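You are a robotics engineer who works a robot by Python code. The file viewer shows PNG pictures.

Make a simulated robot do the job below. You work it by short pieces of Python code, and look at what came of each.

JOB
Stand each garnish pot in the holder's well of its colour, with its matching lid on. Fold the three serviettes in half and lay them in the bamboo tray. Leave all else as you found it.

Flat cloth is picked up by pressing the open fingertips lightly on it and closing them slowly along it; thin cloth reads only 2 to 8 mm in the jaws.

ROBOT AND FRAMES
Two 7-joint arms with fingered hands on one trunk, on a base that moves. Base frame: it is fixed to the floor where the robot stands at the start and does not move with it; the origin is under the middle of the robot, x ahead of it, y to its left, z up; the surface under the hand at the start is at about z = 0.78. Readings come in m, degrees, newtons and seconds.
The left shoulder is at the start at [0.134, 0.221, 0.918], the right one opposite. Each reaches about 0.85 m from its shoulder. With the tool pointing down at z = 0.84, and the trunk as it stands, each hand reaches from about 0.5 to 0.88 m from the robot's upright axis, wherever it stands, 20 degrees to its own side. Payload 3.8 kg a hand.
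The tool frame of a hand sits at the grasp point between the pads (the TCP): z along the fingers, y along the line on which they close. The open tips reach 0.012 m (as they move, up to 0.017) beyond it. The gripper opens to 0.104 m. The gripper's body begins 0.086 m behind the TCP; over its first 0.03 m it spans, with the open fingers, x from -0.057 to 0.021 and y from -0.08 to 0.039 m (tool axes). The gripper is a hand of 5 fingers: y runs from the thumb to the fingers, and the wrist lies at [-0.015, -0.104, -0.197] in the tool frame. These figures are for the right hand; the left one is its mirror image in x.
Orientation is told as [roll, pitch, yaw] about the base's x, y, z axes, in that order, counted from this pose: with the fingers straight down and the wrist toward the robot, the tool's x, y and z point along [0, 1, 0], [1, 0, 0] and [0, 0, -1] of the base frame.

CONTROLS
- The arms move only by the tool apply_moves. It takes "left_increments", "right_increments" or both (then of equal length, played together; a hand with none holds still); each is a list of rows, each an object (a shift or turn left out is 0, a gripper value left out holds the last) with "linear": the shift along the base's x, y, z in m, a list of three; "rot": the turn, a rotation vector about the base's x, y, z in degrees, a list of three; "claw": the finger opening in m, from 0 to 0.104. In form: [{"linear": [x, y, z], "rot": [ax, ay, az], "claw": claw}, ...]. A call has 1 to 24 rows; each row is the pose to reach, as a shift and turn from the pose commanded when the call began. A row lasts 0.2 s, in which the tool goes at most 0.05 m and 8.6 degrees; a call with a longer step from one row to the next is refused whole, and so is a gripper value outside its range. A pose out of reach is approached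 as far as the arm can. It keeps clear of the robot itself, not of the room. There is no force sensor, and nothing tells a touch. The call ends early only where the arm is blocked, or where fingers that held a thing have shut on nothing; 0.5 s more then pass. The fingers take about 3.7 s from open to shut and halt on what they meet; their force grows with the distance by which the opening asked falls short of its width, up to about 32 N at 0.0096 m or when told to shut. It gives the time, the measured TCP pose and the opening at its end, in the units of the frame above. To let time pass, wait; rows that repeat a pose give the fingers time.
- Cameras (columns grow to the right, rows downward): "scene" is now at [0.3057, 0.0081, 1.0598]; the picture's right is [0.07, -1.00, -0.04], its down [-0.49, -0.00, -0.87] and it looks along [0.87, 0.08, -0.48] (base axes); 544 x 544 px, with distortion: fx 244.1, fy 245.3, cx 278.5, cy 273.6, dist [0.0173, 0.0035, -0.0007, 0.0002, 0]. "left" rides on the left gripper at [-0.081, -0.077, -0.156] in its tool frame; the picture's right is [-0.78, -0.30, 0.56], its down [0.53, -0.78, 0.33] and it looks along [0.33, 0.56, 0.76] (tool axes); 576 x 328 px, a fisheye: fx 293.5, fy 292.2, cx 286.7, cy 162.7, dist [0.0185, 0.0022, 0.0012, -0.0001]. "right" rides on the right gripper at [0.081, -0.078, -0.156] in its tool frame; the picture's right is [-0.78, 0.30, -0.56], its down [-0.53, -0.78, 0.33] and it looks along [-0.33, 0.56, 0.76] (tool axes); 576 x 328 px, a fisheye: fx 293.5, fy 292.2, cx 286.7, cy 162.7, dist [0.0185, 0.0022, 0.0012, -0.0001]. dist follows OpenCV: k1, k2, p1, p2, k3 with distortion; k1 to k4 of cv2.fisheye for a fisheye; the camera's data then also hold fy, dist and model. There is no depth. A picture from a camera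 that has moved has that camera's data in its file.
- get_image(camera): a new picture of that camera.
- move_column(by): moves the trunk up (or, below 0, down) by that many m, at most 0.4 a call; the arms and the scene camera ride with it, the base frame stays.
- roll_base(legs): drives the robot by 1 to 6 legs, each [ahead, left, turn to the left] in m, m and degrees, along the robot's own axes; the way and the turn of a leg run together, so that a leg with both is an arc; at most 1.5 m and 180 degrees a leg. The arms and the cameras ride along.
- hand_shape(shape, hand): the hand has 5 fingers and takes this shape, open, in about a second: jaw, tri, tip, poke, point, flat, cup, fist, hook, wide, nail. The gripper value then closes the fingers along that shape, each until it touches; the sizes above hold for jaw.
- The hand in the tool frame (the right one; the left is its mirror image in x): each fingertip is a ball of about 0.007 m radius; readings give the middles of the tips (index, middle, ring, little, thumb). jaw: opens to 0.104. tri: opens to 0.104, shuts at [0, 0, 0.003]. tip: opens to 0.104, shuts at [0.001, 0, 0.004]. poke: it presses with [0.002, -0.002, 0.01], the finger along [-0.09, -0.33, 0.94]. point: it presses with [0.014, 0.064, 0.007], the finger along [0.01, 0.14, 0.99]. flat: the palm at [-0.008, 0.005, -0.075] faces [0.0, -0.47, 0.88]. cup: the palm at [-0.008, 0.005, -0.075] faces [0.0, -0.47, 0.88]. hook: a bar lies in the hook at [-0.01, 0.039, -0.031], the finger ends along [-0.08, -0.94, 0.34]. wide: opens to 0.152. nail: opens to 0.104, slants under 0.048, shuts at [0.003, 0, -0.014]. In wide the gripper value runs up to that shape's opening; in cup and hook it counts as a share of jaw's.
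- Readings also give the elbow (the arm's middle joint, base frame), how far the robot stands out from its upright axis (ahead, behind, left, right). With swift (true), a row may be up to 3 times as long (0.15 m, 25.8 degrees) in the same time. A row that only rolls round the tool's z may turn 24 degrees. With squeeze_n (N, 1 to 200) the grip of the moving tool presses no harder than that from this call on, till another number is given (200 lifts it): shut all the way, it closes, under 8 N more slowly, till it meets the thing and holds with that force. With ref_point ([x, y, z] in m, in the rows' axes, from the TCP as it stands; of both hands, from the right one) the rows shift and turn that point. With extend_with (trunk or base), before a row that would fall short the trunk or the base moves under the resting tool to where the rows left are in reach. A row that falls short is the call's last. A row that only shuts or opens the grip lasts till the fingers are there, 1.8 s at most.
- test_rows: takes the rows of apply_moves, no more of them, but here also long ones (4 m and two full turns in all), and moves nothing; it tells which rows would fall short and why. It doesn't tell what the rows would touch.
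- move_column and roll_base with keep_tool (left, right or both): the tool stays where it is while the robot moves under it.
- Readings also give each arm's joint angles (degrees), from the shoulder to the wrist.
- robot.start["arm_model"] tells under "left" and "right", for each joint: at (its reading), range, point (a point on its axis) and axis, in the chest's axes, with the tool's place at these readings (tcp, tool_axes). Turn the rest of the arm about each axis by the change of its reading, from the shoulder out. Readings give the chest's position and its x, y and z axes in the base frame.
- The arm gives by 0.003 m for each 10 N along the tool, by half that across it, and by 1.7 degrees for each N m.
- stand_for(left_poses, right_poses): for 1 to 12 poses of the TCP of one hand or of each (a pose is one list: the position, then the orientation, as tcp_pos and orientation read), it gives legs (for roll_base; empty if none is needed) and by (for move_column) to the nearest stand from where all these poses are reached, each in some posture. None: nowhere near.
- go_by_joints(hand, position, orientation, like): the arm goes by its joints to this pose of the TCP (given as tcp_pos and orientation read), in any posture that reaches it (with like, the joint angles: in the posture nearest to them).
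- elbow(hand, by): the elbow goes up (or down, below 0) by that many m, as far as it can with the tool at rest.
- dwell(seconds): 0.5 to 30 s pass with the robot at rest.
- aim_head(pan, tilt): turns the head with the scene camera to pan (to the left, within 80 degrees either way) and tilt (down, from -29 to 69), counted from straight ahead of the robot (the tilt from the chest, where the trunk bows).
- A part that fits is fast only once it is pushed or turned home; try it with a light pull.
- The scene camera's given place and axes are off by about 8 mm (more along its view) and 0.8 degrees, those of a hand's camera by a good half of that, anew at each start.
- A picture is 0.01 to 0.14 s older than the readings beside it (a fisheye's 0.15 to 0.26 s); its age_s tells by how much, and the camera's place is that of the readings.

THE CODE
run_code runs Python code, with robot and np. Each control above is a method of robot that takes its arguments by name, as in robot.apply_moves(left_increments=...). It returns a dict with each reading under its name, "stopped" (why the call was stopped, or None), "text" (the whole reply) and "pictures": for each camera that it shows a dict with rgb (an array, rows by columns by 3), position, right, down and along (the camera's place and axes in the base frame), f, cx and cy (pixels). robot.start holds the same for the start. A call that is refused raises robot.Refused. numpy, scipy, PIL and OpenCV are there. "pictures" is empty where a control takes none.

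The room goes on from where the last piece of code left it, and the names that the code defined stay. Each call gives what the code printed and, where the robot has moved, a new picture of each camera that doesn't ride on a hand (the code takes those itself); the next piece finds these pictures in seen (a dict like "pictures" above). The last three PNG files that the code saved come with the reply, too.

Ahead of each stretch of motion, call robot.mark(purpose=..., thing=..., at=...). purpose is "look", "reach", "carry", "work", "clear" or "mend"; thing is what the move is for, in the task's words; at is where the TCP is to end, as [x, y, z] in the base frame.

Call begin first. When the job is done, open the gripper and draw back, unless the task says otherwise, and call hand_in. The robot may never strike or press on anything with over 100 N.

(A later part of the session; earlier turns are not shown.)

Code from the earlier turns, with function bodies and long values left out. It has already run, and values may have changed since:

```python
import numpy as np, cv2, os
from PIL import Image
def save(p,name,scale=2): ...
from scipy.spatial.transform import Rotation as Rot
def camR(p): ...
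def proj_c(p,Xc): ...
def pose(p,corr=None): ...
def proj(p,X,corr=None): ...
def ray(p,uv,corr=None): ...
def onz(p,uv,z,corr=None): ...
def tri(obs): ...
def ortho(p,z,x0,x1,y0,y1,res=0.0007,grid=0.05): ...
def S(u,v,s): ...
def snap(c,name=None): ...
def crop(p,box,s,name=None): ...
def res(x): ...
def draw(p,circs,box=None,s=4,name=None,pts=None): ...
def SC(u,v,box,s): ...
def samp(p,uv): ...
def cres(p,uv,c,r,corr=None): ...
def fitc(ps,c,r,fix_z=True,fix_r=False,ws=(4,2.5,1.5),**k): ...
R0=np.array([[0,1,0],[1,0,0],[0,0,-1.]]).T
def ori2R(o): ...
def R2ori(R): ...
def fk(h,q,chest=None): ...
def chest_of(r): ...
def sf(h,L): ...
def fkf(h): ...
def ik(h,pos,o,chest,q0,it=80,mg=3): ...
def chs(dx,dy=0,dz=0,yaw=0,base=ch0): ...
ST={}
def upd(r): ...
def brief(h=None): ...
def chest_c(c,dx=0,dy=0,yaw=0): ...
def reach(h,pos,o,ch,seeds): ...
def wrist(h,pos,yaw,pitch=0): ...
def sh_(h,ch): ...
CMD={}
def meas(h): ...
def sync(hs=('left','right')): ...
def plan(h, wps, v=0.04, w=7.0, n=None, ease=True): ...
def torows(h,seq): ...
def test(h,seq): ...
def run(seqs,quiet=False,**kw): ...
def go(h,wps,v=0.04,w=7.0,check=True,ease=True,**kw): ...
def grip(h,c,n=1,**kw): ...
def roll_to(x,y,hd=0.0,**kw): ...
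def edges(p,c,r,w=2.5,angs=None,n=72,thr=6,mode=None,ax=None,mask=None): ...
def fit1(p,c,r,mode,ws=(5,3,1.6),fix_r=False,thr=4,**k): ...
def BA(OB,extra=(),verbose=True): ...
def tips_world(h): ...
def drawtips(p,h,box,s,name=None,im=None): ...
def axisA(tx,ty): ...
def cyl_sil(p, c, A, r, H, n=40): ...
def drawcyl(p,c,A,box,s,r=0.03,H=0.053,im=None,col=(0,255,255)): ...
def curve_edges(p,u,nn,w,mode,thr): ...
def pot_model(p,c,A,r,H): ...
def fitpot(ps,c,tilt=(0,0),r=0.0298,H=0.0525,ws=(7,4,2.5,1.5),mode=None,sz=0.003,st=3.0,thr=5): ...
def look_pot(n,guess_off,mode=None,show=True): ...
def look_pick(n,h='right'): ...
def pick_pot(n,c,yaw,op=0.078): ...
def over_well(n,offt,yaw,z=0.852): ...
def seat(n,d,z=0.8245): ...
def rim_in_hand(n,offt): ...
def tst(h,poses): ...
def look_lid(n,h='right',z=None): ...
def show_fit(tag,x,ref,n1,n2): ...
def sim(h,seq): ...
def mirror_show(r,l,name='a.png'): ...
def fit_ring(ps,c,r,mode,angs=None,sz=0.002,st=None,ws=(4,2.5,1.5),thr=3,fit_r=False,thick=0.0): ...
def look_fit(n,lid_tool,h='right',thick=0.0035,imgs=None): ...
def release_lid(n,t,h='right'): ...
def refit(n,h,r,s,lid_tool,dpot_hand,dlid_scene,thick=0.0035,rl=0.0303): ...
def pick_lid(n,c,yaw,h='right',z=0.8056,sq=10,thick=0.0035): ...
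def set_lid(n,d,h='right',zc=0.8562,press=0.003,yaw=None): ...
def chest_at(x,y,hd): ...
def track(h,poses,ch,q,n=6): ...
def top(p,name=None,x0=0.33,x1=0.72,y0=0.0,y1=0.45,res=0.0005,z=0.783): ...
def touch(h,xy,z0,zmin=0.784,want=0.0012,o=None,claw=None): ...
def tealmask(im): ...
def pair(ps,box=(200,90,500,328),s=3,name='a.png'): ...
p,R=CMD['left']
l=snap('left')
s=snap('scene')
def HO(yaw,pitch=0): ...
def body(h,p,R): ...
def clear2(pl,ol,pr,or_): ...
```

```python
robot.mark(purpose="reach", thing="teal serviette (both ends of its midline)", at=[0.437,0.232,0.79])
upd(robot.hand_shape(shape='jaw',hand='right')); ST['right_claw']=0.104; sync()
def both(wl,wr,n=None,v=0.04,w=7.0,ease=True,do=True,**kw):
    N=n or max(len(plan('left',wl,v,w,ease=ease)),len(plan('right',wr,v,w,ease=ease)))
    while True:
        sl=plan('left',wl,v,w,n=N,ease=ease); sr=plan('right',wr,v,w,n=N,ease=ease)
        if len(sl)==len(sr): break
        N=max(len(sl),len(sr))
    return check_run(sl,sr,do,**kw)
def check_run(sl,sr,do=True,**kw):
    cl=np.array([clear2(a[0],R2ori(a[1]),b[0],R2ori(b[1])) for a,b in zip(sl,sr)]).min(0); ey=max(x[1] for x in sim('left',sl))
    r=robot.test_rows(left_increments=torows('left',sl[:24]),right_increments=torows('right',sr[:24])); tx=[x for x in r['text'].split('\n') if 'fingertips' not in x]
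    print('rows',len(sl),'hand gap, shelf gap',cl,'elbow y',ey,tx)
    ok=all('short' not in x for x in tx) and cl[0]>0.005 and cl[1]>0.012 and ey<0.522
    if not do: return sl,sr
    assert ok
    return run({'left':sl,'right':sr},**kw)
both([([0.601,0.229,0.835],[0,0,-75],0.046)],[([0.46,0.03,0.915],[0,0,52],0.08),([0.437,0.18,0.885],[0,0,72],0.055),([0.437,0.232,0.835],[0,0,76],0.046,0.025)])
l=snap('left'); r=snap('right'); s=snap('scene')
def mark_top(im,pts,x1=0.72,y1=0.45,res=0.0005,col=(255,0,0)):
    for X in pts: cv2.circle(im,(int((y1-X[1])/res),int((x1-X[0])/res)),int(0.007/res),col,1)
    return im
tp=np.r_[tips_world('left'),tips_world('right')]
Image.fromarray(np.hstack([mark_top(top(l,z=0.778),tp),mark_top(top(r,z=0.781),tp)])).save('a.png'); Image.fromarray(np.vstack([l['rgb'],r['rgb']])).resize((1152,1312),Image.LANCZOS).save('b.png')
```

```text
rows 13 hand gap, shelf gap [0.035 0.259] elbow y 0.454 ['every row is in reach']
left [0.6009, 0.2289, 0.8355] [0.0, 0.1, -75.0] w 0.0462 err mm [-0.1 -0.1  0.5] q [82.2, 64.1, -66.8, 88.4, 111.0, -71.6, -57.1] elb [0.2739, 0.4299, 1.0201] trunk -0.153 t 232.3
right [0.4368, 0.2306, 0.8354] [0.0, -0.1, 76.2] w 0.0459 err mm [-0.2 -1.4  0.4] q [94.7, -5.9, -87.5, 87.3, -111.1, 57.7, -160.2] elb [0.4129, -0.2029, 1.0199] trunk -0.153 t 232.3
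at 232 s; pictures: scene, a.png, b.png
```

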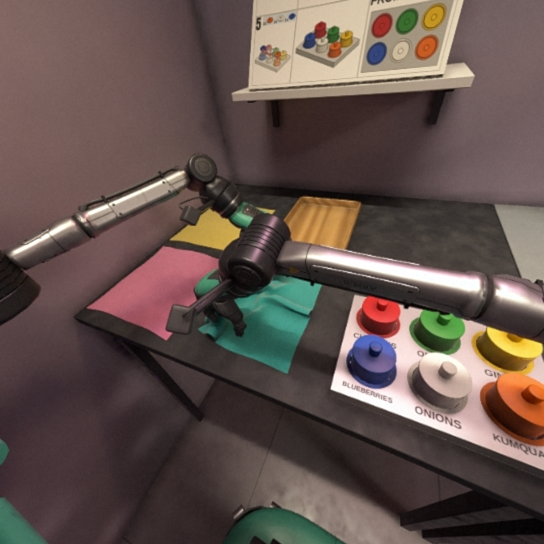

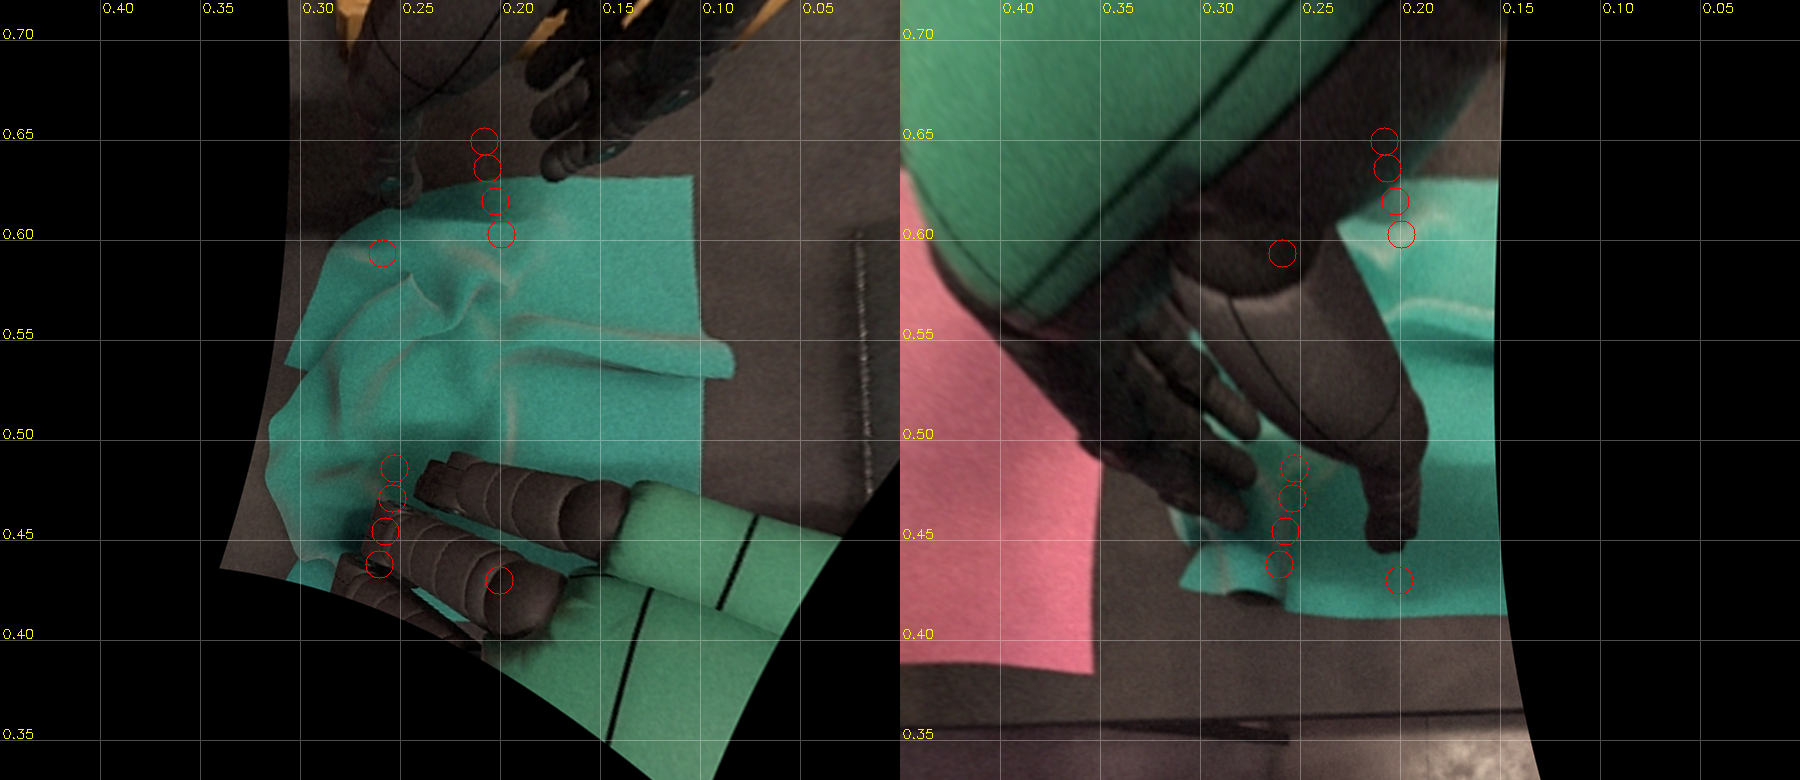

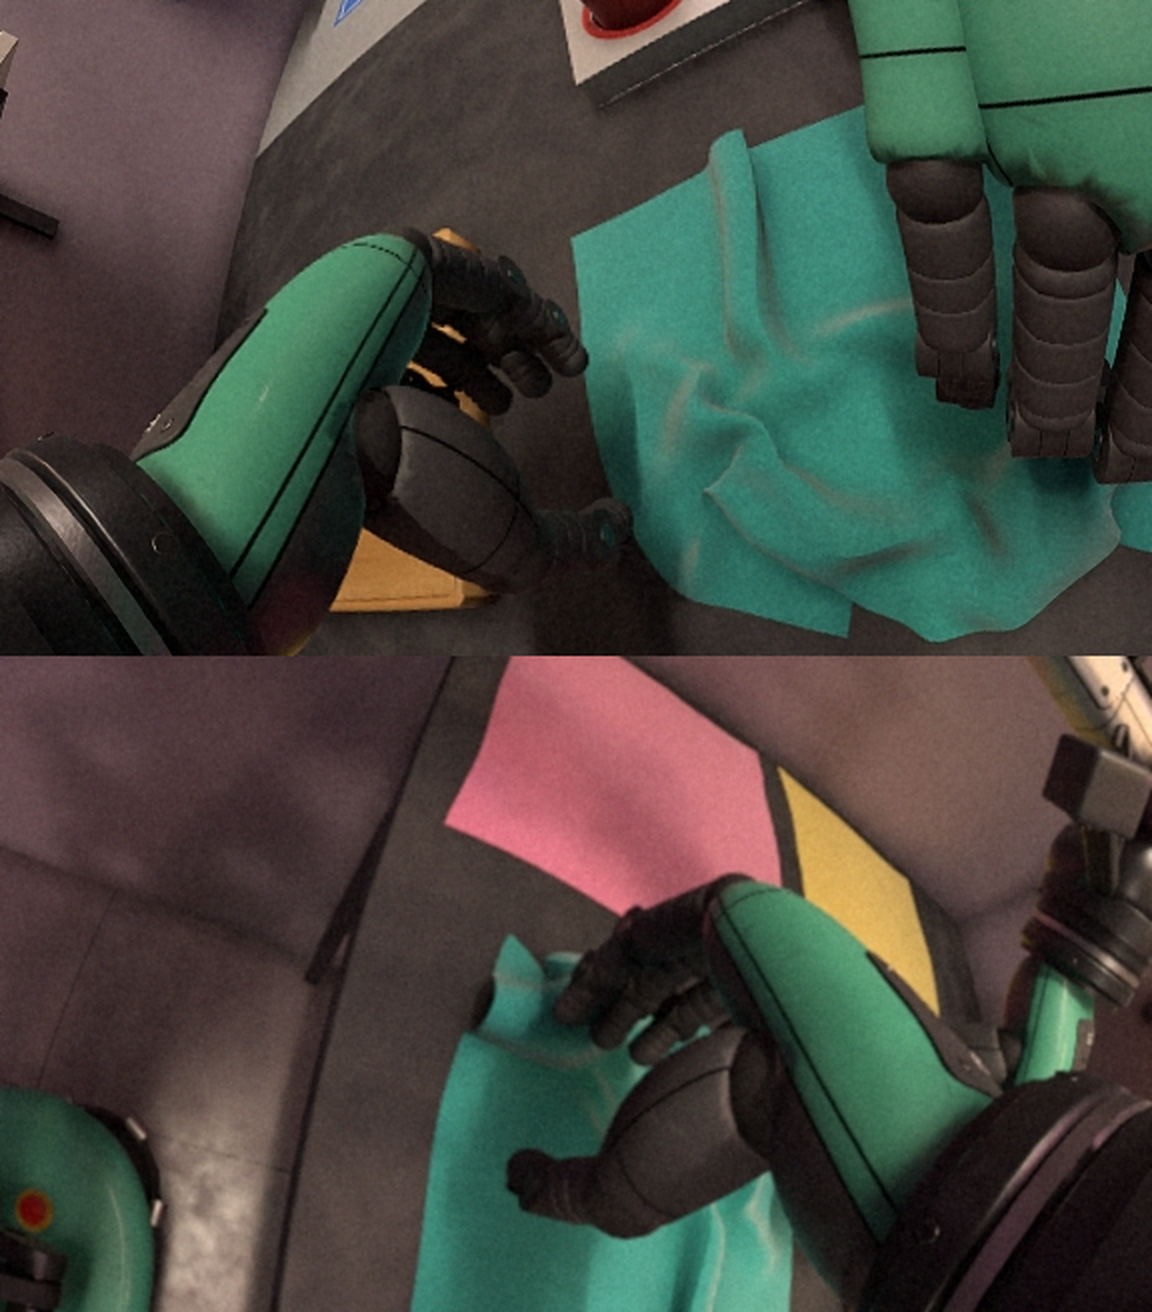

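```python
def press2(xl,xr,zl,zr,claw):
    sync(); seqs={}
    for h,xy,z in(('left',xl,zl),('right',xr,zr)):
        p,R=CMD[h]; seqs[h]=[(np.r_[p[:2]+(np.array(xy)-p[:2])*f,zz],R,claw) for f,zz in((0.6,0.5*(p[2]+z)+0.006),(1,z+0.019),(1,z+0.011),(1,z+0.005),(1,z))]
    run(seqs)
press2([0.603,0.226],[0.436,0.2265],0.787,0.789,0.043)
print(ST['left_fingertips'],ST['right_fingertips'])
l=snap('left'); r=snap('right')
def lr(l,r,name='a.png'): Image.fromarray(np.hstack([np.array(crop(l,(200,90,470,328),3.2)),np.array(crop(r,(106,90,376,328),3.2))])).save(name)
lr(l,r)
```

```text
left [0.6032, 0.2254, 0.7909] [0.1, -0.4, -75.0] w 0.0433 err mm [ 0.2 -0.6  3.9] q [77.3, 62.4, -67.4, 86.3, 110.1, -67.1, -60.6] elb [0.2761, 0.4249, 1.0038] trunk -0.153 t 233.8
right [0.4358, 0.2268, 0.7925] [-0.1, -0.2, 76.2] w 0.0435 err mm [-0.2  0.3  3.5] q [91.2, -5.2, -91.5, 86.7, -114.6, 53.5, -159.9] elb [0.4099, -0.2069, 1.001] trunk -0.153 t 233.8
[[-0.0057, 0.027, 0.0035], [0.0107, 0.0281, 0.0038], [0.0269, 0.0289, -0.0006], [0.0422, 0.0315, -0.0122], [-0.0008, -0.0298, 0.0032]] [[0.0064, 0.0288, 0.0045], [-0.0112, 0.0275, 0.0039], [-0.0265, 0.0287, 0.0], [-0.0425, 0.0304, -0.0119], [-0.0002, -0.0303, 0.003]]
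at 234 s; pictures: scene, a.png
```

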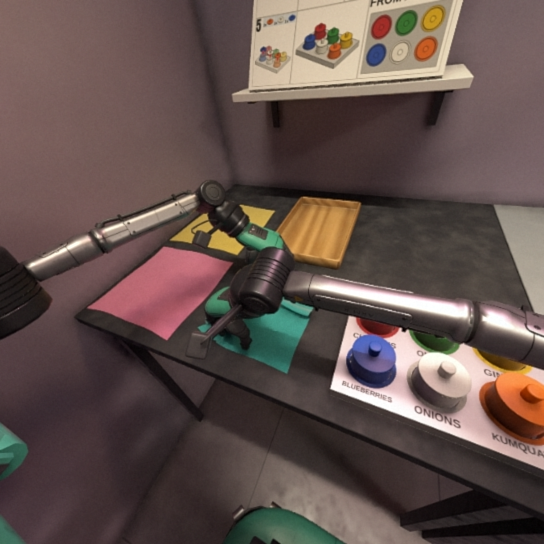

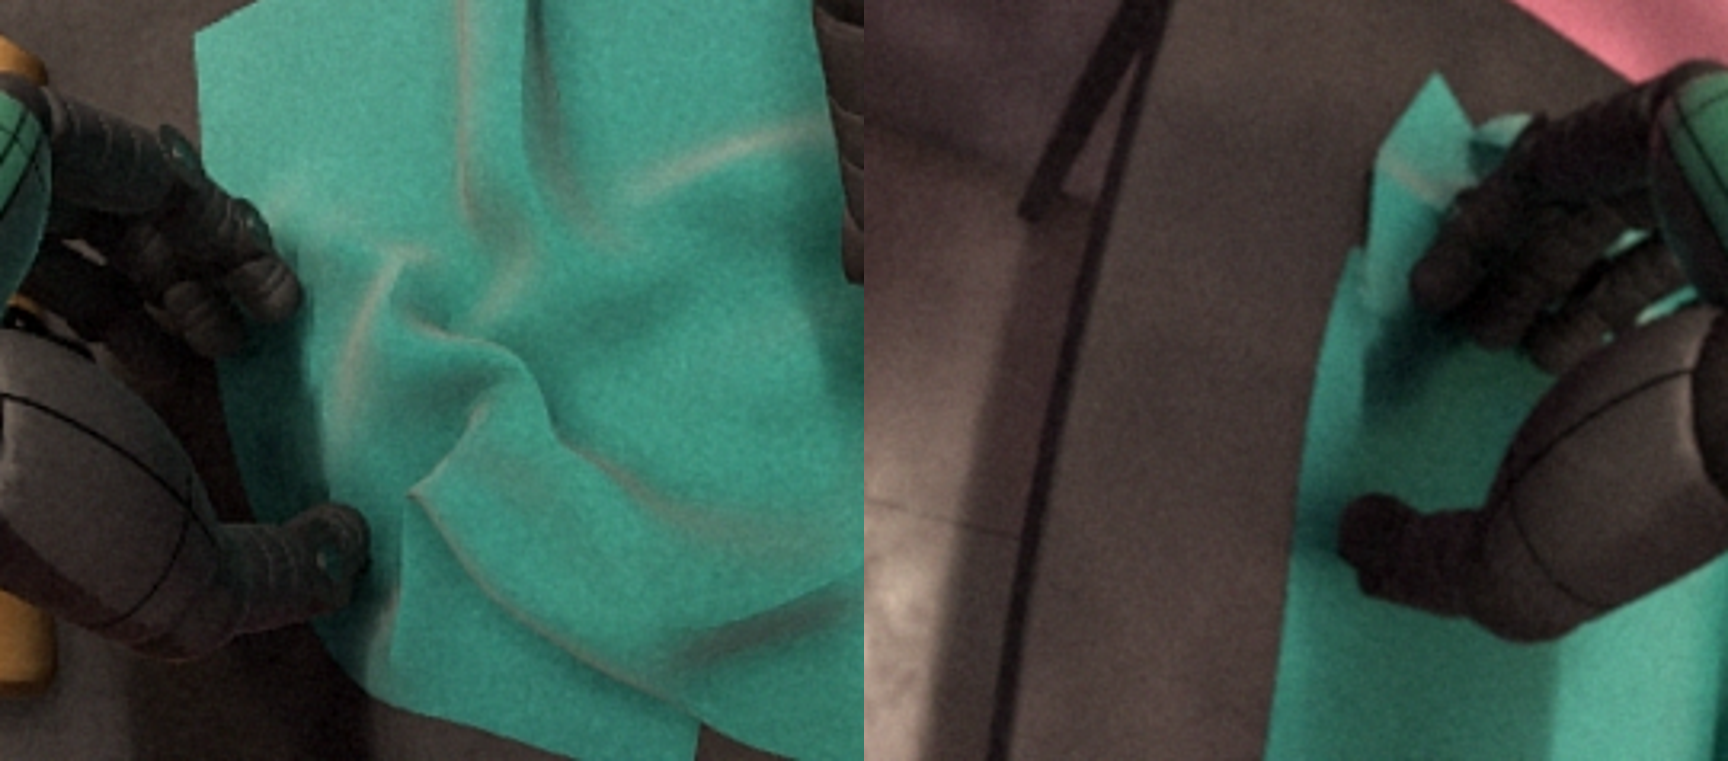

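```python
robot.mark(purpose="work", thing="teal serviette (pinch the midline)", at=[0.436,0.2265,0.792])
def close2(steps):
    run({h:[(CMD[h][0]+[0,0,dz],CMD[h][1],c) for dz,c in steps] for h in('left','right')},squeeze_n=15)
    print(ST['left_fingertips'],ST['right_fingertips'])
close2([(0,0.022),(0.001,0.0)])
l=snap('left'); r=snap('right'); lr(l,r)
```

```text
left [0.6031, 0.2247, 0.7893] [0.0, -0.2, -75.0] w 0.0188 err mm [ 0.1 -1.3  1.3] q [77.3, 62.4, -67.5, 86.5, 109.9, -67.0, -60.4] elb [0.2761, 0.426, 1.004] trunk -0.153 t 235.1
right [0.436, 0.2278, 0.7924] [0.0, -0.4, 76.2] w 0.0195 err mm [0.  1.3 2.4] q [91.2, -5.1, -91.4, 86.8, -114.7, 53.4, -159.8] elb [0.4099, -0.2069, 1.001] trunk -0.153 t 235.1
[[-0.0066, 0.0124, 0.002], [0.0115, 0.0153, 0.0023], [0.0269, 0.0143, 0.0002], [0.0433, 0.0163, -0.0119], [-0.0017, -0.0021, -0.0024]] [[0.0063, 0.0202, 0.0035], [-0.011, 0.0175, 0.0041], [-0.0268, 0.0116, 0.0003], [-0.043, 0.0149, -0.0124], [0.0001, -0.0143, 0.0032]]
at 236 s; pictures: scene, a.png
```

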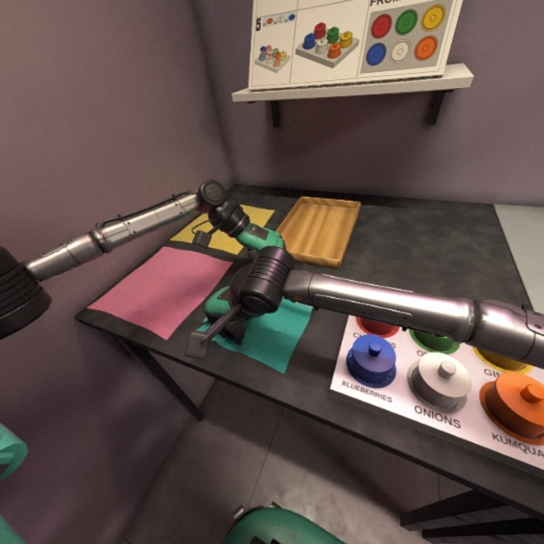

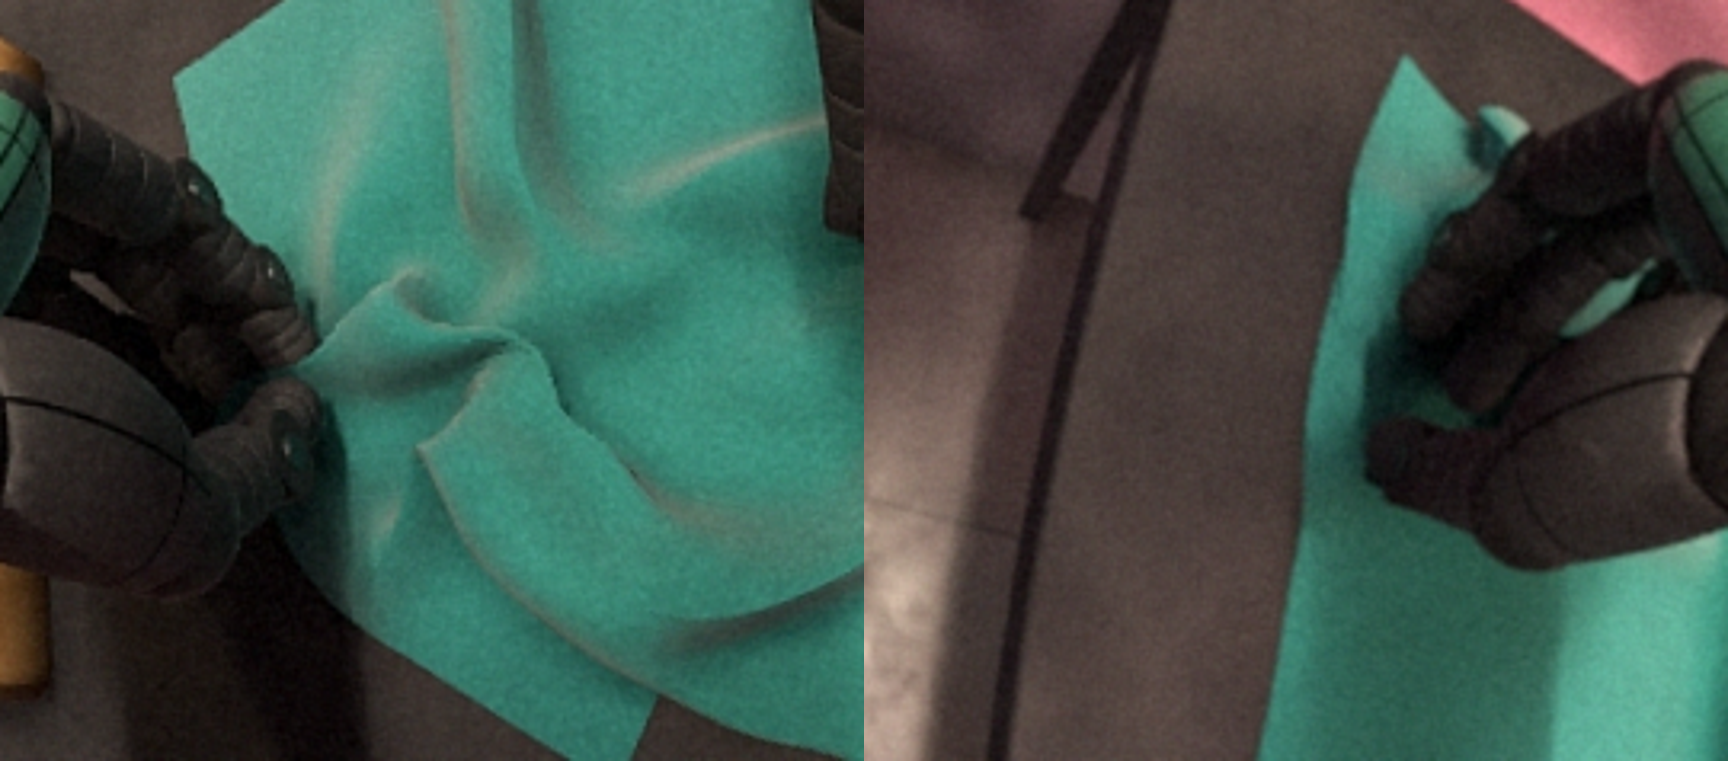

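```python
close2([(0,0.0)])
l=snap('left'); r=snap('right'); lr(l,r)
x=np.array(crop(r,(200,130,350,280),6)).astype(float); Image.fromarray((np.clip((x/160)**0.7,0,1)*255).astype(np.uint8)).save('b.png')
```

```text
STOPPED stopped in row 1 (right hand): the held thing left the tool; the commanded pose is now the measured one
clock: 237.8
left_tcp_pos: [0.6035, 0.225, 0.7915]
left_orientation: [0.1, -0.3, -74.9]
left_grip_width: 0.0039
left_shape: jaw
left_fingertips: [[-0.0068, 0.0098, 0.0035], [0.0114, 0.0071, 0.0026], [0.0264, 0.0032, 0.0006], [0.0438, 0.0051, -0.0121], [-0.0017, -0.0025, 0.0002]]
left_joint angles: [77.5, 62.6, -67.3, 86.7, 110.0, -67.1, -60.1]
left_elbow: [0.275, 0.4262, 1.0041]
right_tcp_pos: [0.4366, 0.228, 0.7937]
right_orientation: [0.0, -0.6, 76.1]
right_grip_width: 0.0
right_shape: jaw
right_fingertips: [[0.007, 0.0135, 0.0051], [-0.0109, -0.0042, 0.0018], [-0.0272, 0.0001, 0.0005], [-0.0428, 0.0022, -0.0119], [0.0015, 0.0052, 0.0011]]
right_joint angles: [91.3, -5.0, -91.3, 87.1, -114.8, 53.4, -159.6]
right_elbow: [0.4102, -0.2079, 1.0009]
left joints allow a turn about the tool's z of: [120.0, -210.0]
right joints allow a turn about the tool's z of: [70.0, 0.0]
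trunk travel left (down, up): [-0.152, 0.304]
robot x, y, heading: [0.0526, -0.0408, 0.0]
stands out: [0.62, 0.36, 0.54, 0.33]
chest position: [0.0902, -0.042, 1.0741]
chest axes: [[0.9709, 0.0017, -0.2396], [-0.0018, 1.0, -0.0001], [0.2396, 0.0005, 0.9709]]
head pan, tilt: [24.9, 30.0]
stopped in row 1 (right hand): the held thing left the tool; the commanded pose is now the measured one
[[-0.0068, 0.0098, 0.0035], [0.0114, 0.0071, 0.0026], [0.0264, 0.0032, 0.0006], [0.0438, 0.0051, -0.0121], [-0.0017, -0.0025, 0.0002]] [[0.007, 0.0135, 0.0051], [-0.0109, -0.0042, 0.0018], [-0.0272, 0.0001, 0.0005], [-0.0428, 0.0022, -0.0119], [0.0015, 0.0052, 0.0011]]
at 239 s; pictures: scene, a.png, b.png
```

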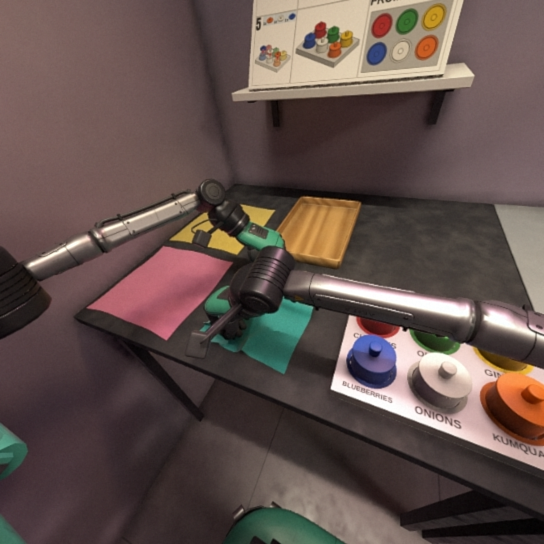

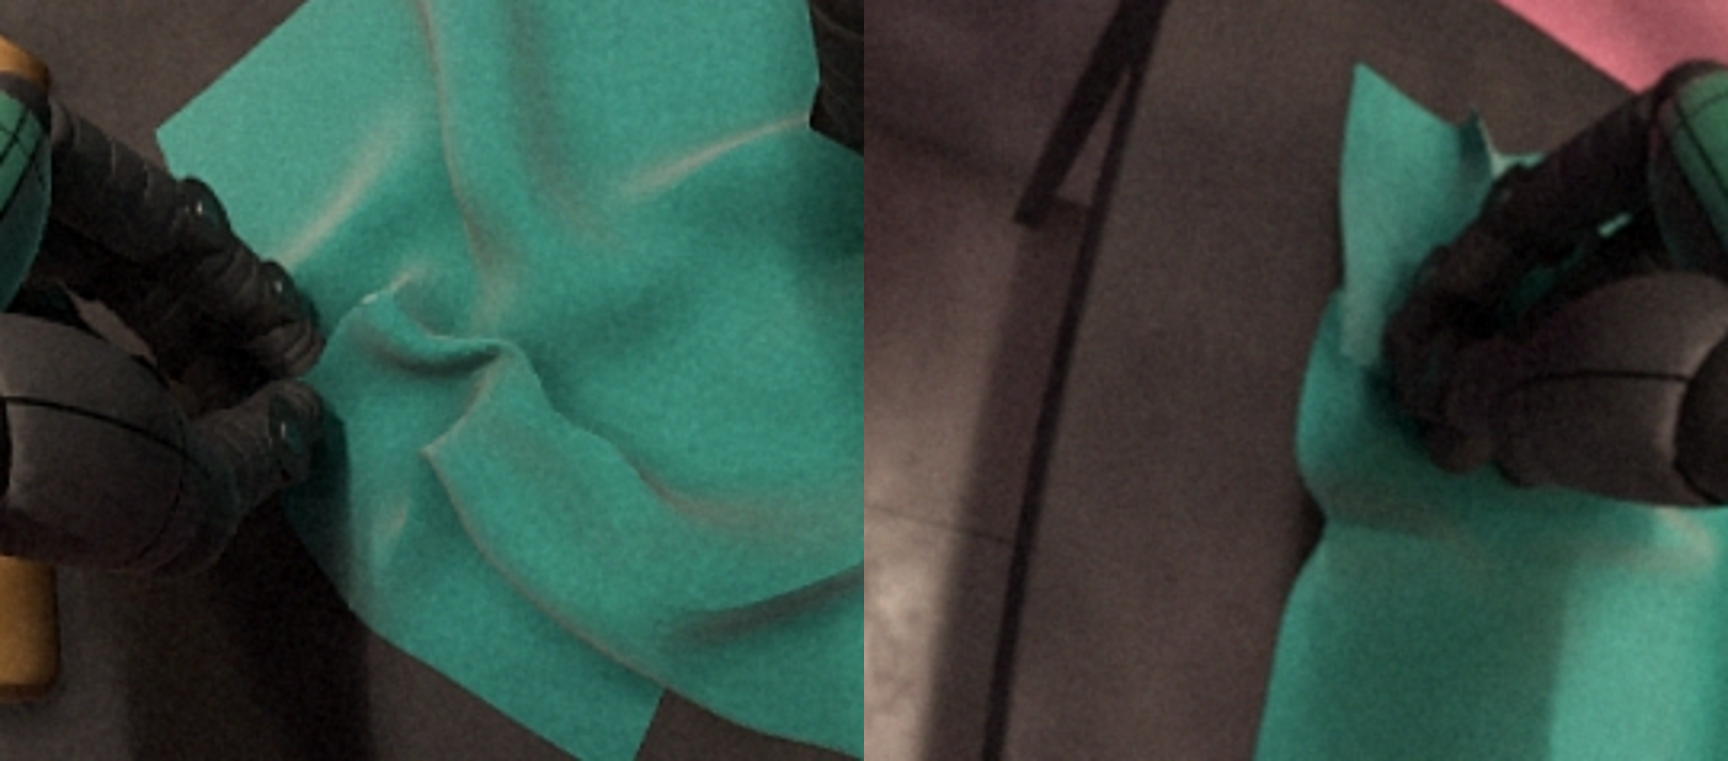

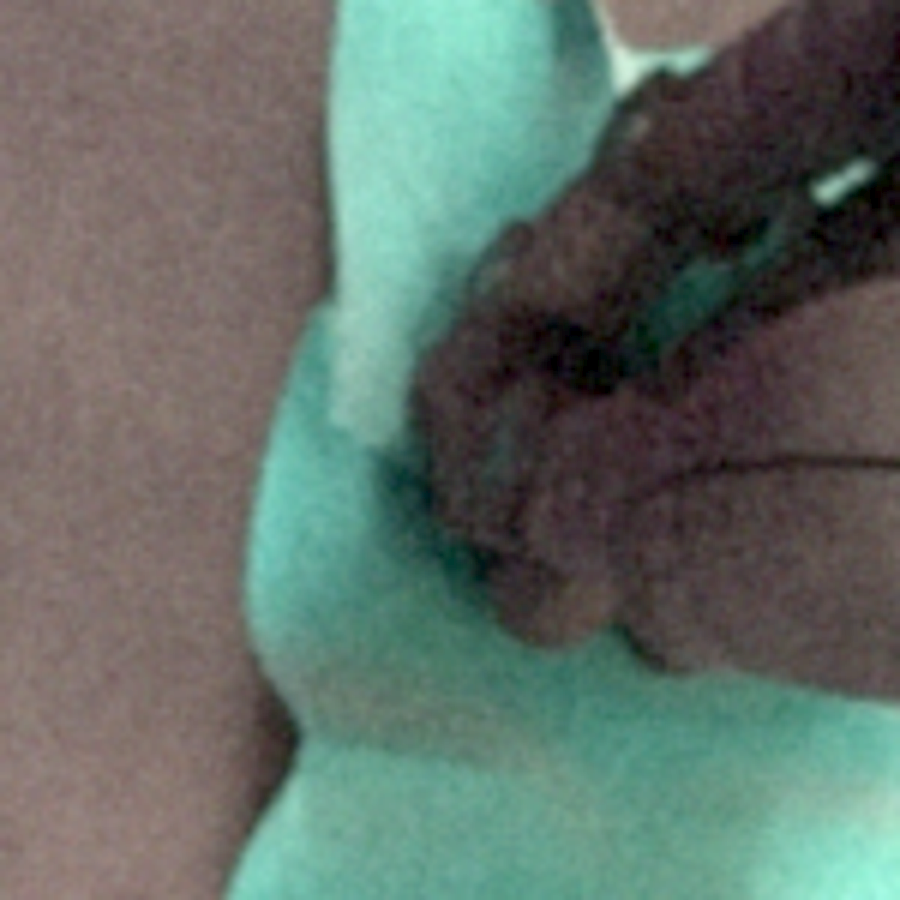

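```python
s=snap('scene'); l=snap('left'); r=snap('right')
save(s,'s.png',2); lr(l,r,'a.png')
Image.fromarray(np.vstack([np.array(crop(l,(0,0,576,328),2)),np.array(crop(r,(0,0,576,328),2))])).save('b.png')
brief(); print(ST['left_fingertips'],ST['right_fingertips']); print(tips_world('left'),tips_world('right'))
```

```text
left [0.6035, 0.225, 0.7915] [0.1, -0.3, -74.9] w 0.0039 jaw q [77.5, 62.6, -67.3, 86.7, 110.0, -67.1, -60.1] elb [0.275, 0.4262, 1.0041]
right [0.4366, 0.228, 0.7937] [0.0, -0.6, 76.1] w 0.0 jaw q [91.3, -5.0, -91.3, 87.1, -114.8, 53.4, -159.6] elb [0.4102, -0.2079, 1.0009]
base [0.0526, -0.0408, 0.0] chest [0.0902, -0.042, 1.0741] pitch 13.9 trunk [-0.152, 0.304] out [0.62, 0.36, 0.54, 0.33] t 237.8 stopped stopped in row 1 (right hand): the held thing left the tool; the commanded pose is now the measured one
[[-0.0068, 0.0098, 0.0035], [0.0114, 0.0071, 0.0026], [0.0264, 0.0032, 0.0006], [0.0438, 0.0051, -0.0121], [-0.0017, -0.0025, 0.0002]] [[0.007, 0.0135, 0.0051], [-0.0109, -0.0042, 0.0018], [-0.0272, 0.0001, 0.0005], [-0.0428, 0.0022, -0.0119], [0.0015, 0.0052, 0.0011]]
[[0.5995 0.2138 0.788 ]
 [0.6164 0.2211 0.789 ]
 [0.6298 0.2288 0.791 ]
 [0.6471 0.2315 0.8037]
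 [0.6012 0.227  0.7913]] [[0.4331 0.2428 0.7887]
 [0.4462 0.2213 0.7919]
 [0.463  0.2216 0.7932]
 [0.4786 0.2197 0.8056]
 [0.4364 0.2334 0.7927]]
at 241 s; pictures: s.png, a.png, b.png
```

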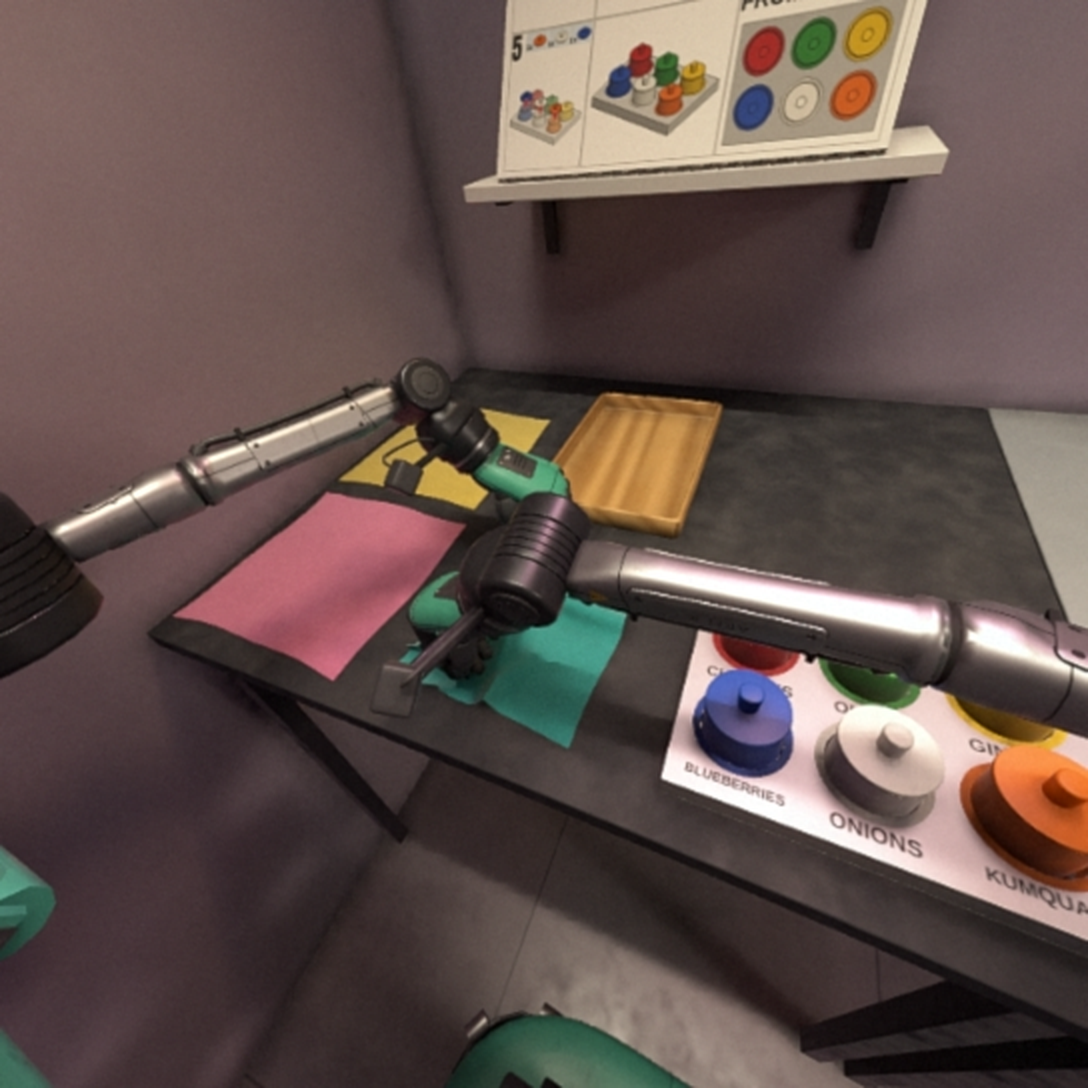

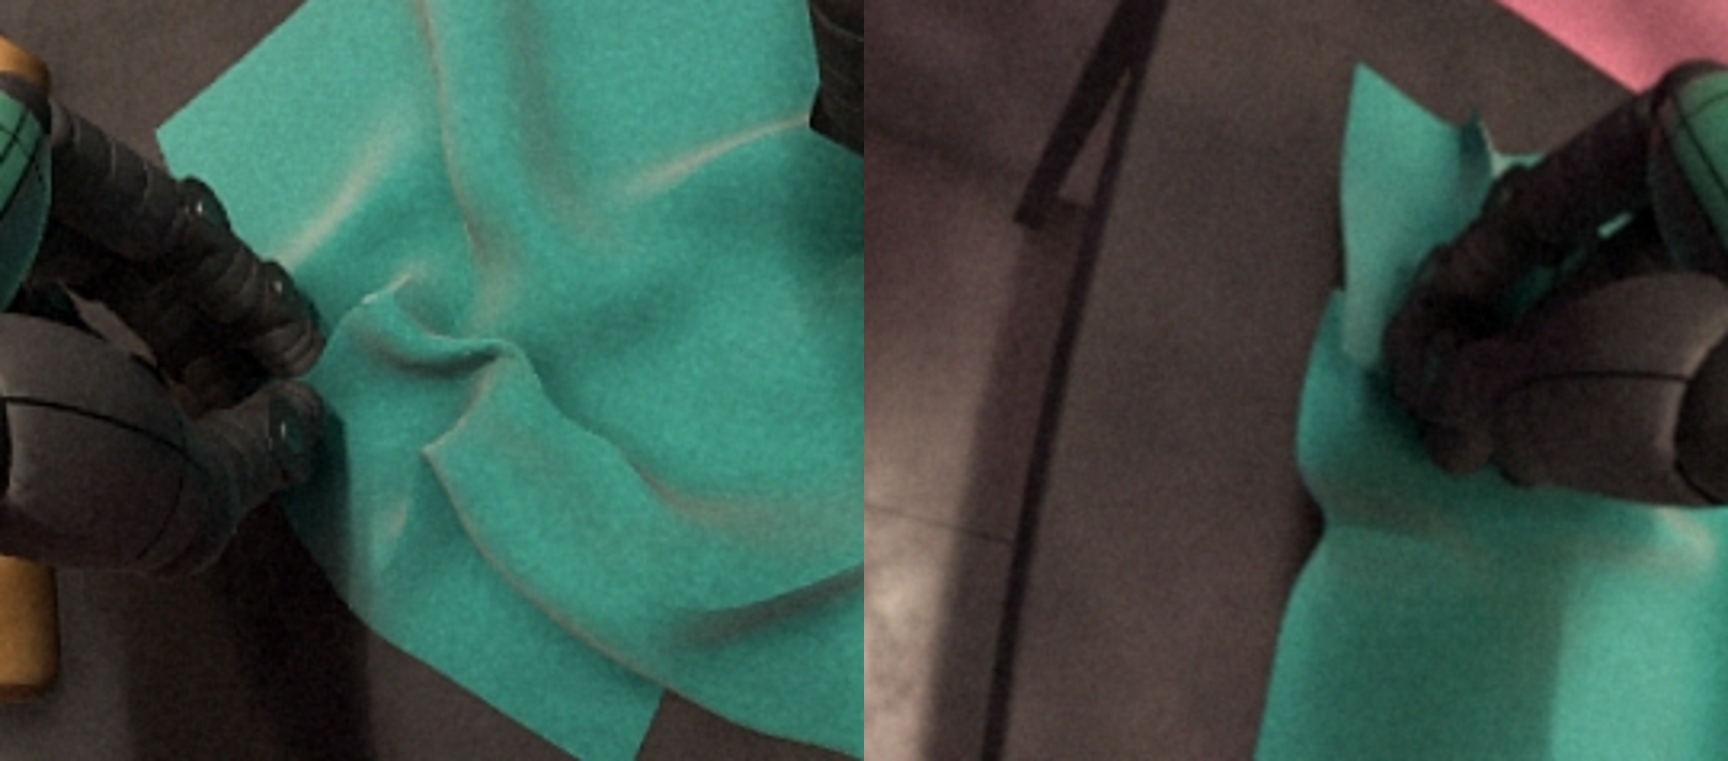

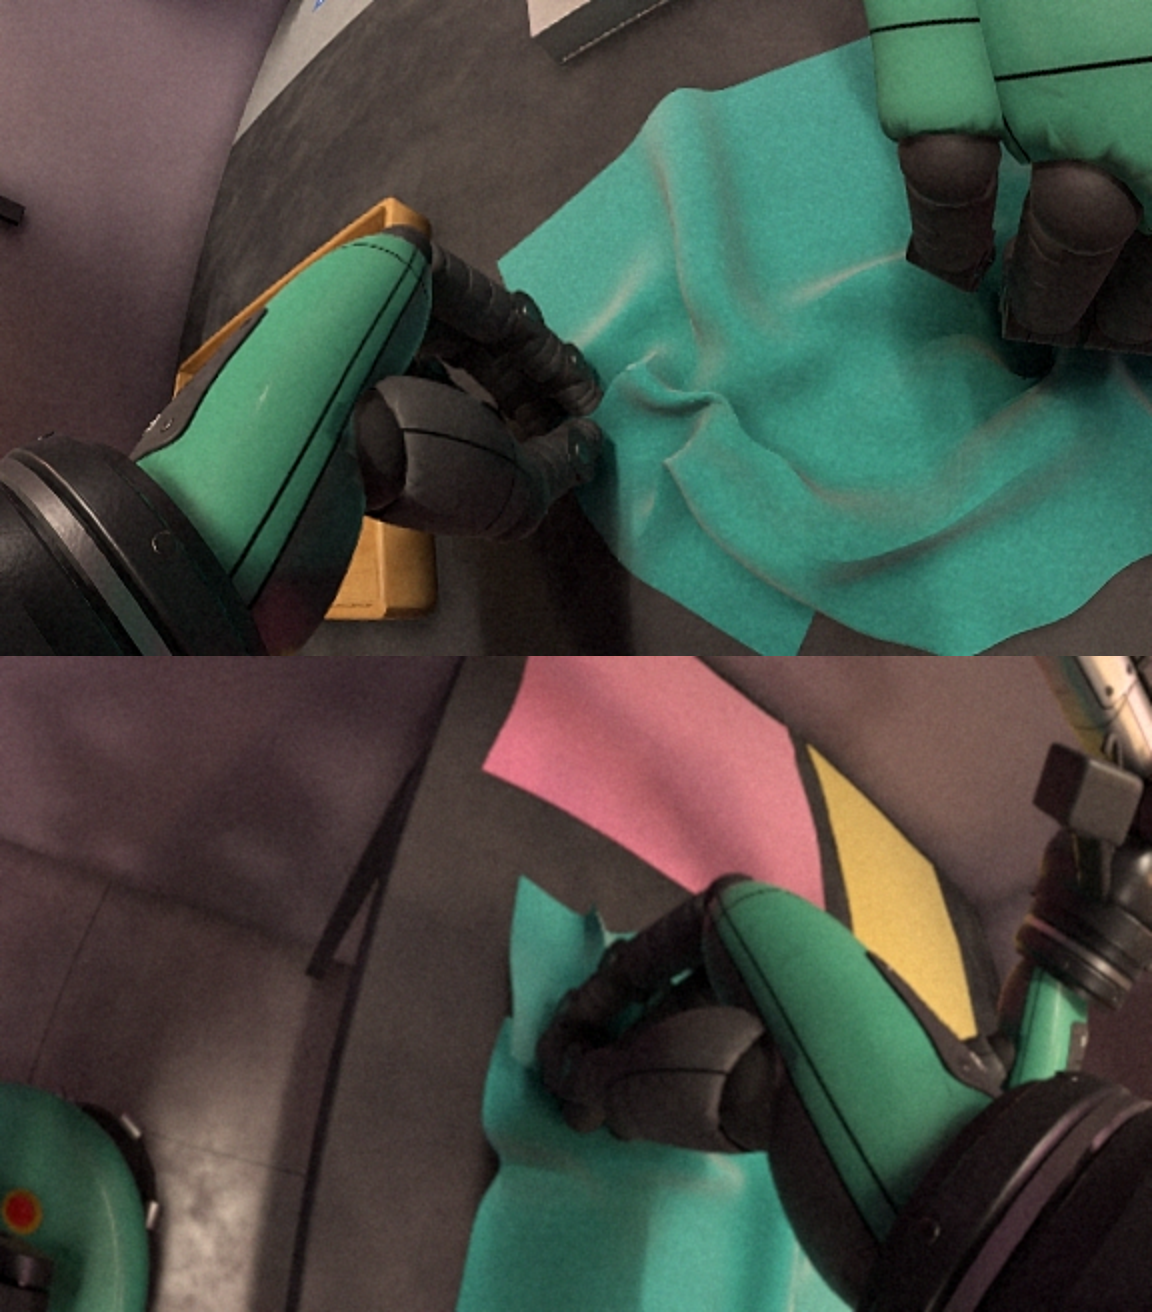

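```python
robot.mark(purpose='mend',thing='teal serviette',at=[0.4366,0.228,0.814])
sync()
run({h:[(CMD[h][0]+[0,0,dz],CMD[h][1],None) for dz in(0.005,0.012,0.02)] for h in('left','right')})
l=snap('left'); r=snap('right'); lr(l,r,'a.png')
print(ST['left_fingertips'],ST['right_fingertips'])
```

```text
left [0.6041, 0.2254, 0.81] [0.1, -0.3, -75.0] w 0.0039 err mm [ 0.6  0.4 -1.5] q [78.9, 62.9, -66.3, 87.3, 110.0, -69.1, -58.7] elb [0.2761, 0.4269, 1.009] trunk -0.152 t 243.5
right [0.4375, 0.229, 0.8129] [0.0, -0.5, 76.1] w 0.0 err mm [ 0.9  1.  -0.8] q [93.0, -5.2, -89.7, 87.4, -113.0, 55.1, -159.8] elb [0.412, -0.2071, 1.0109] trunk -0.152 t 243.5
[[-0.0068, 0.0098, 0.0035], [0.0114, 0.0071, 0.0026], [0.0264, 0.0032, 0.0006], [0.0438, 0.0051, -0.0121], [-0.0017, -0.0025, 0.0002]] [[0.0062, 0.0107, 0.0035], [-0.0113, 0.0012, 0.0026], [-0.0265, 0.0047, 0.0], [-0.0429, 0.0066, -0.0122], [0.001, -0.0008, 0.0027]]
at 244 s; pictures: scene, a.png
```

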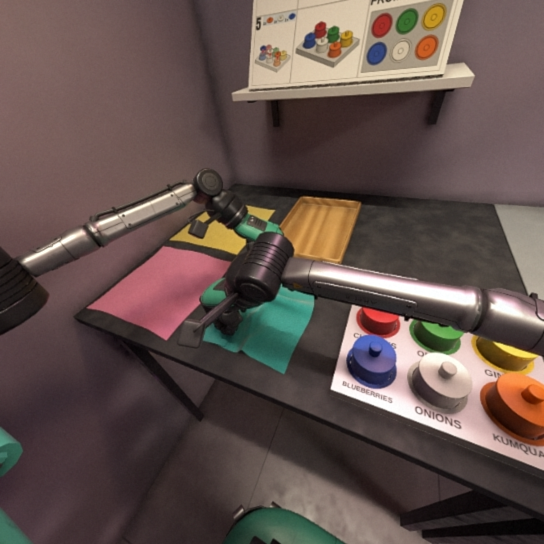

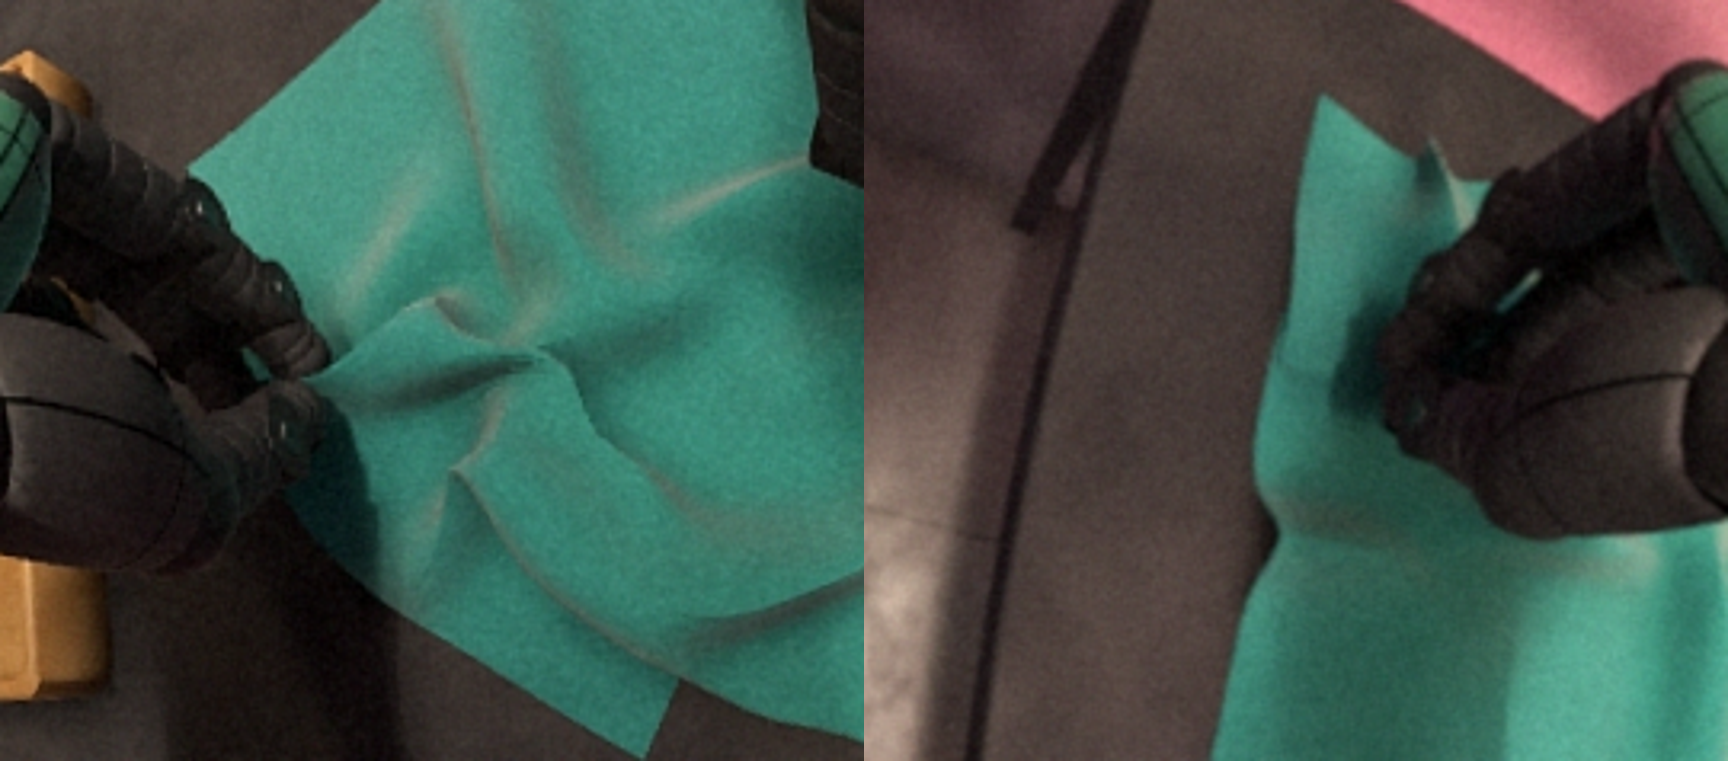

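```python
s=snap('scene')
a=top(r,z=0.781); b=top(l,z=0.778); c=top(s,z=0.783)
Image.fromarray(np.hstack([a,b])).save('a.png'); Image.fromarray(c).save('b.png')
```

```text
at 244 s; pictures: a.png, b.png
```

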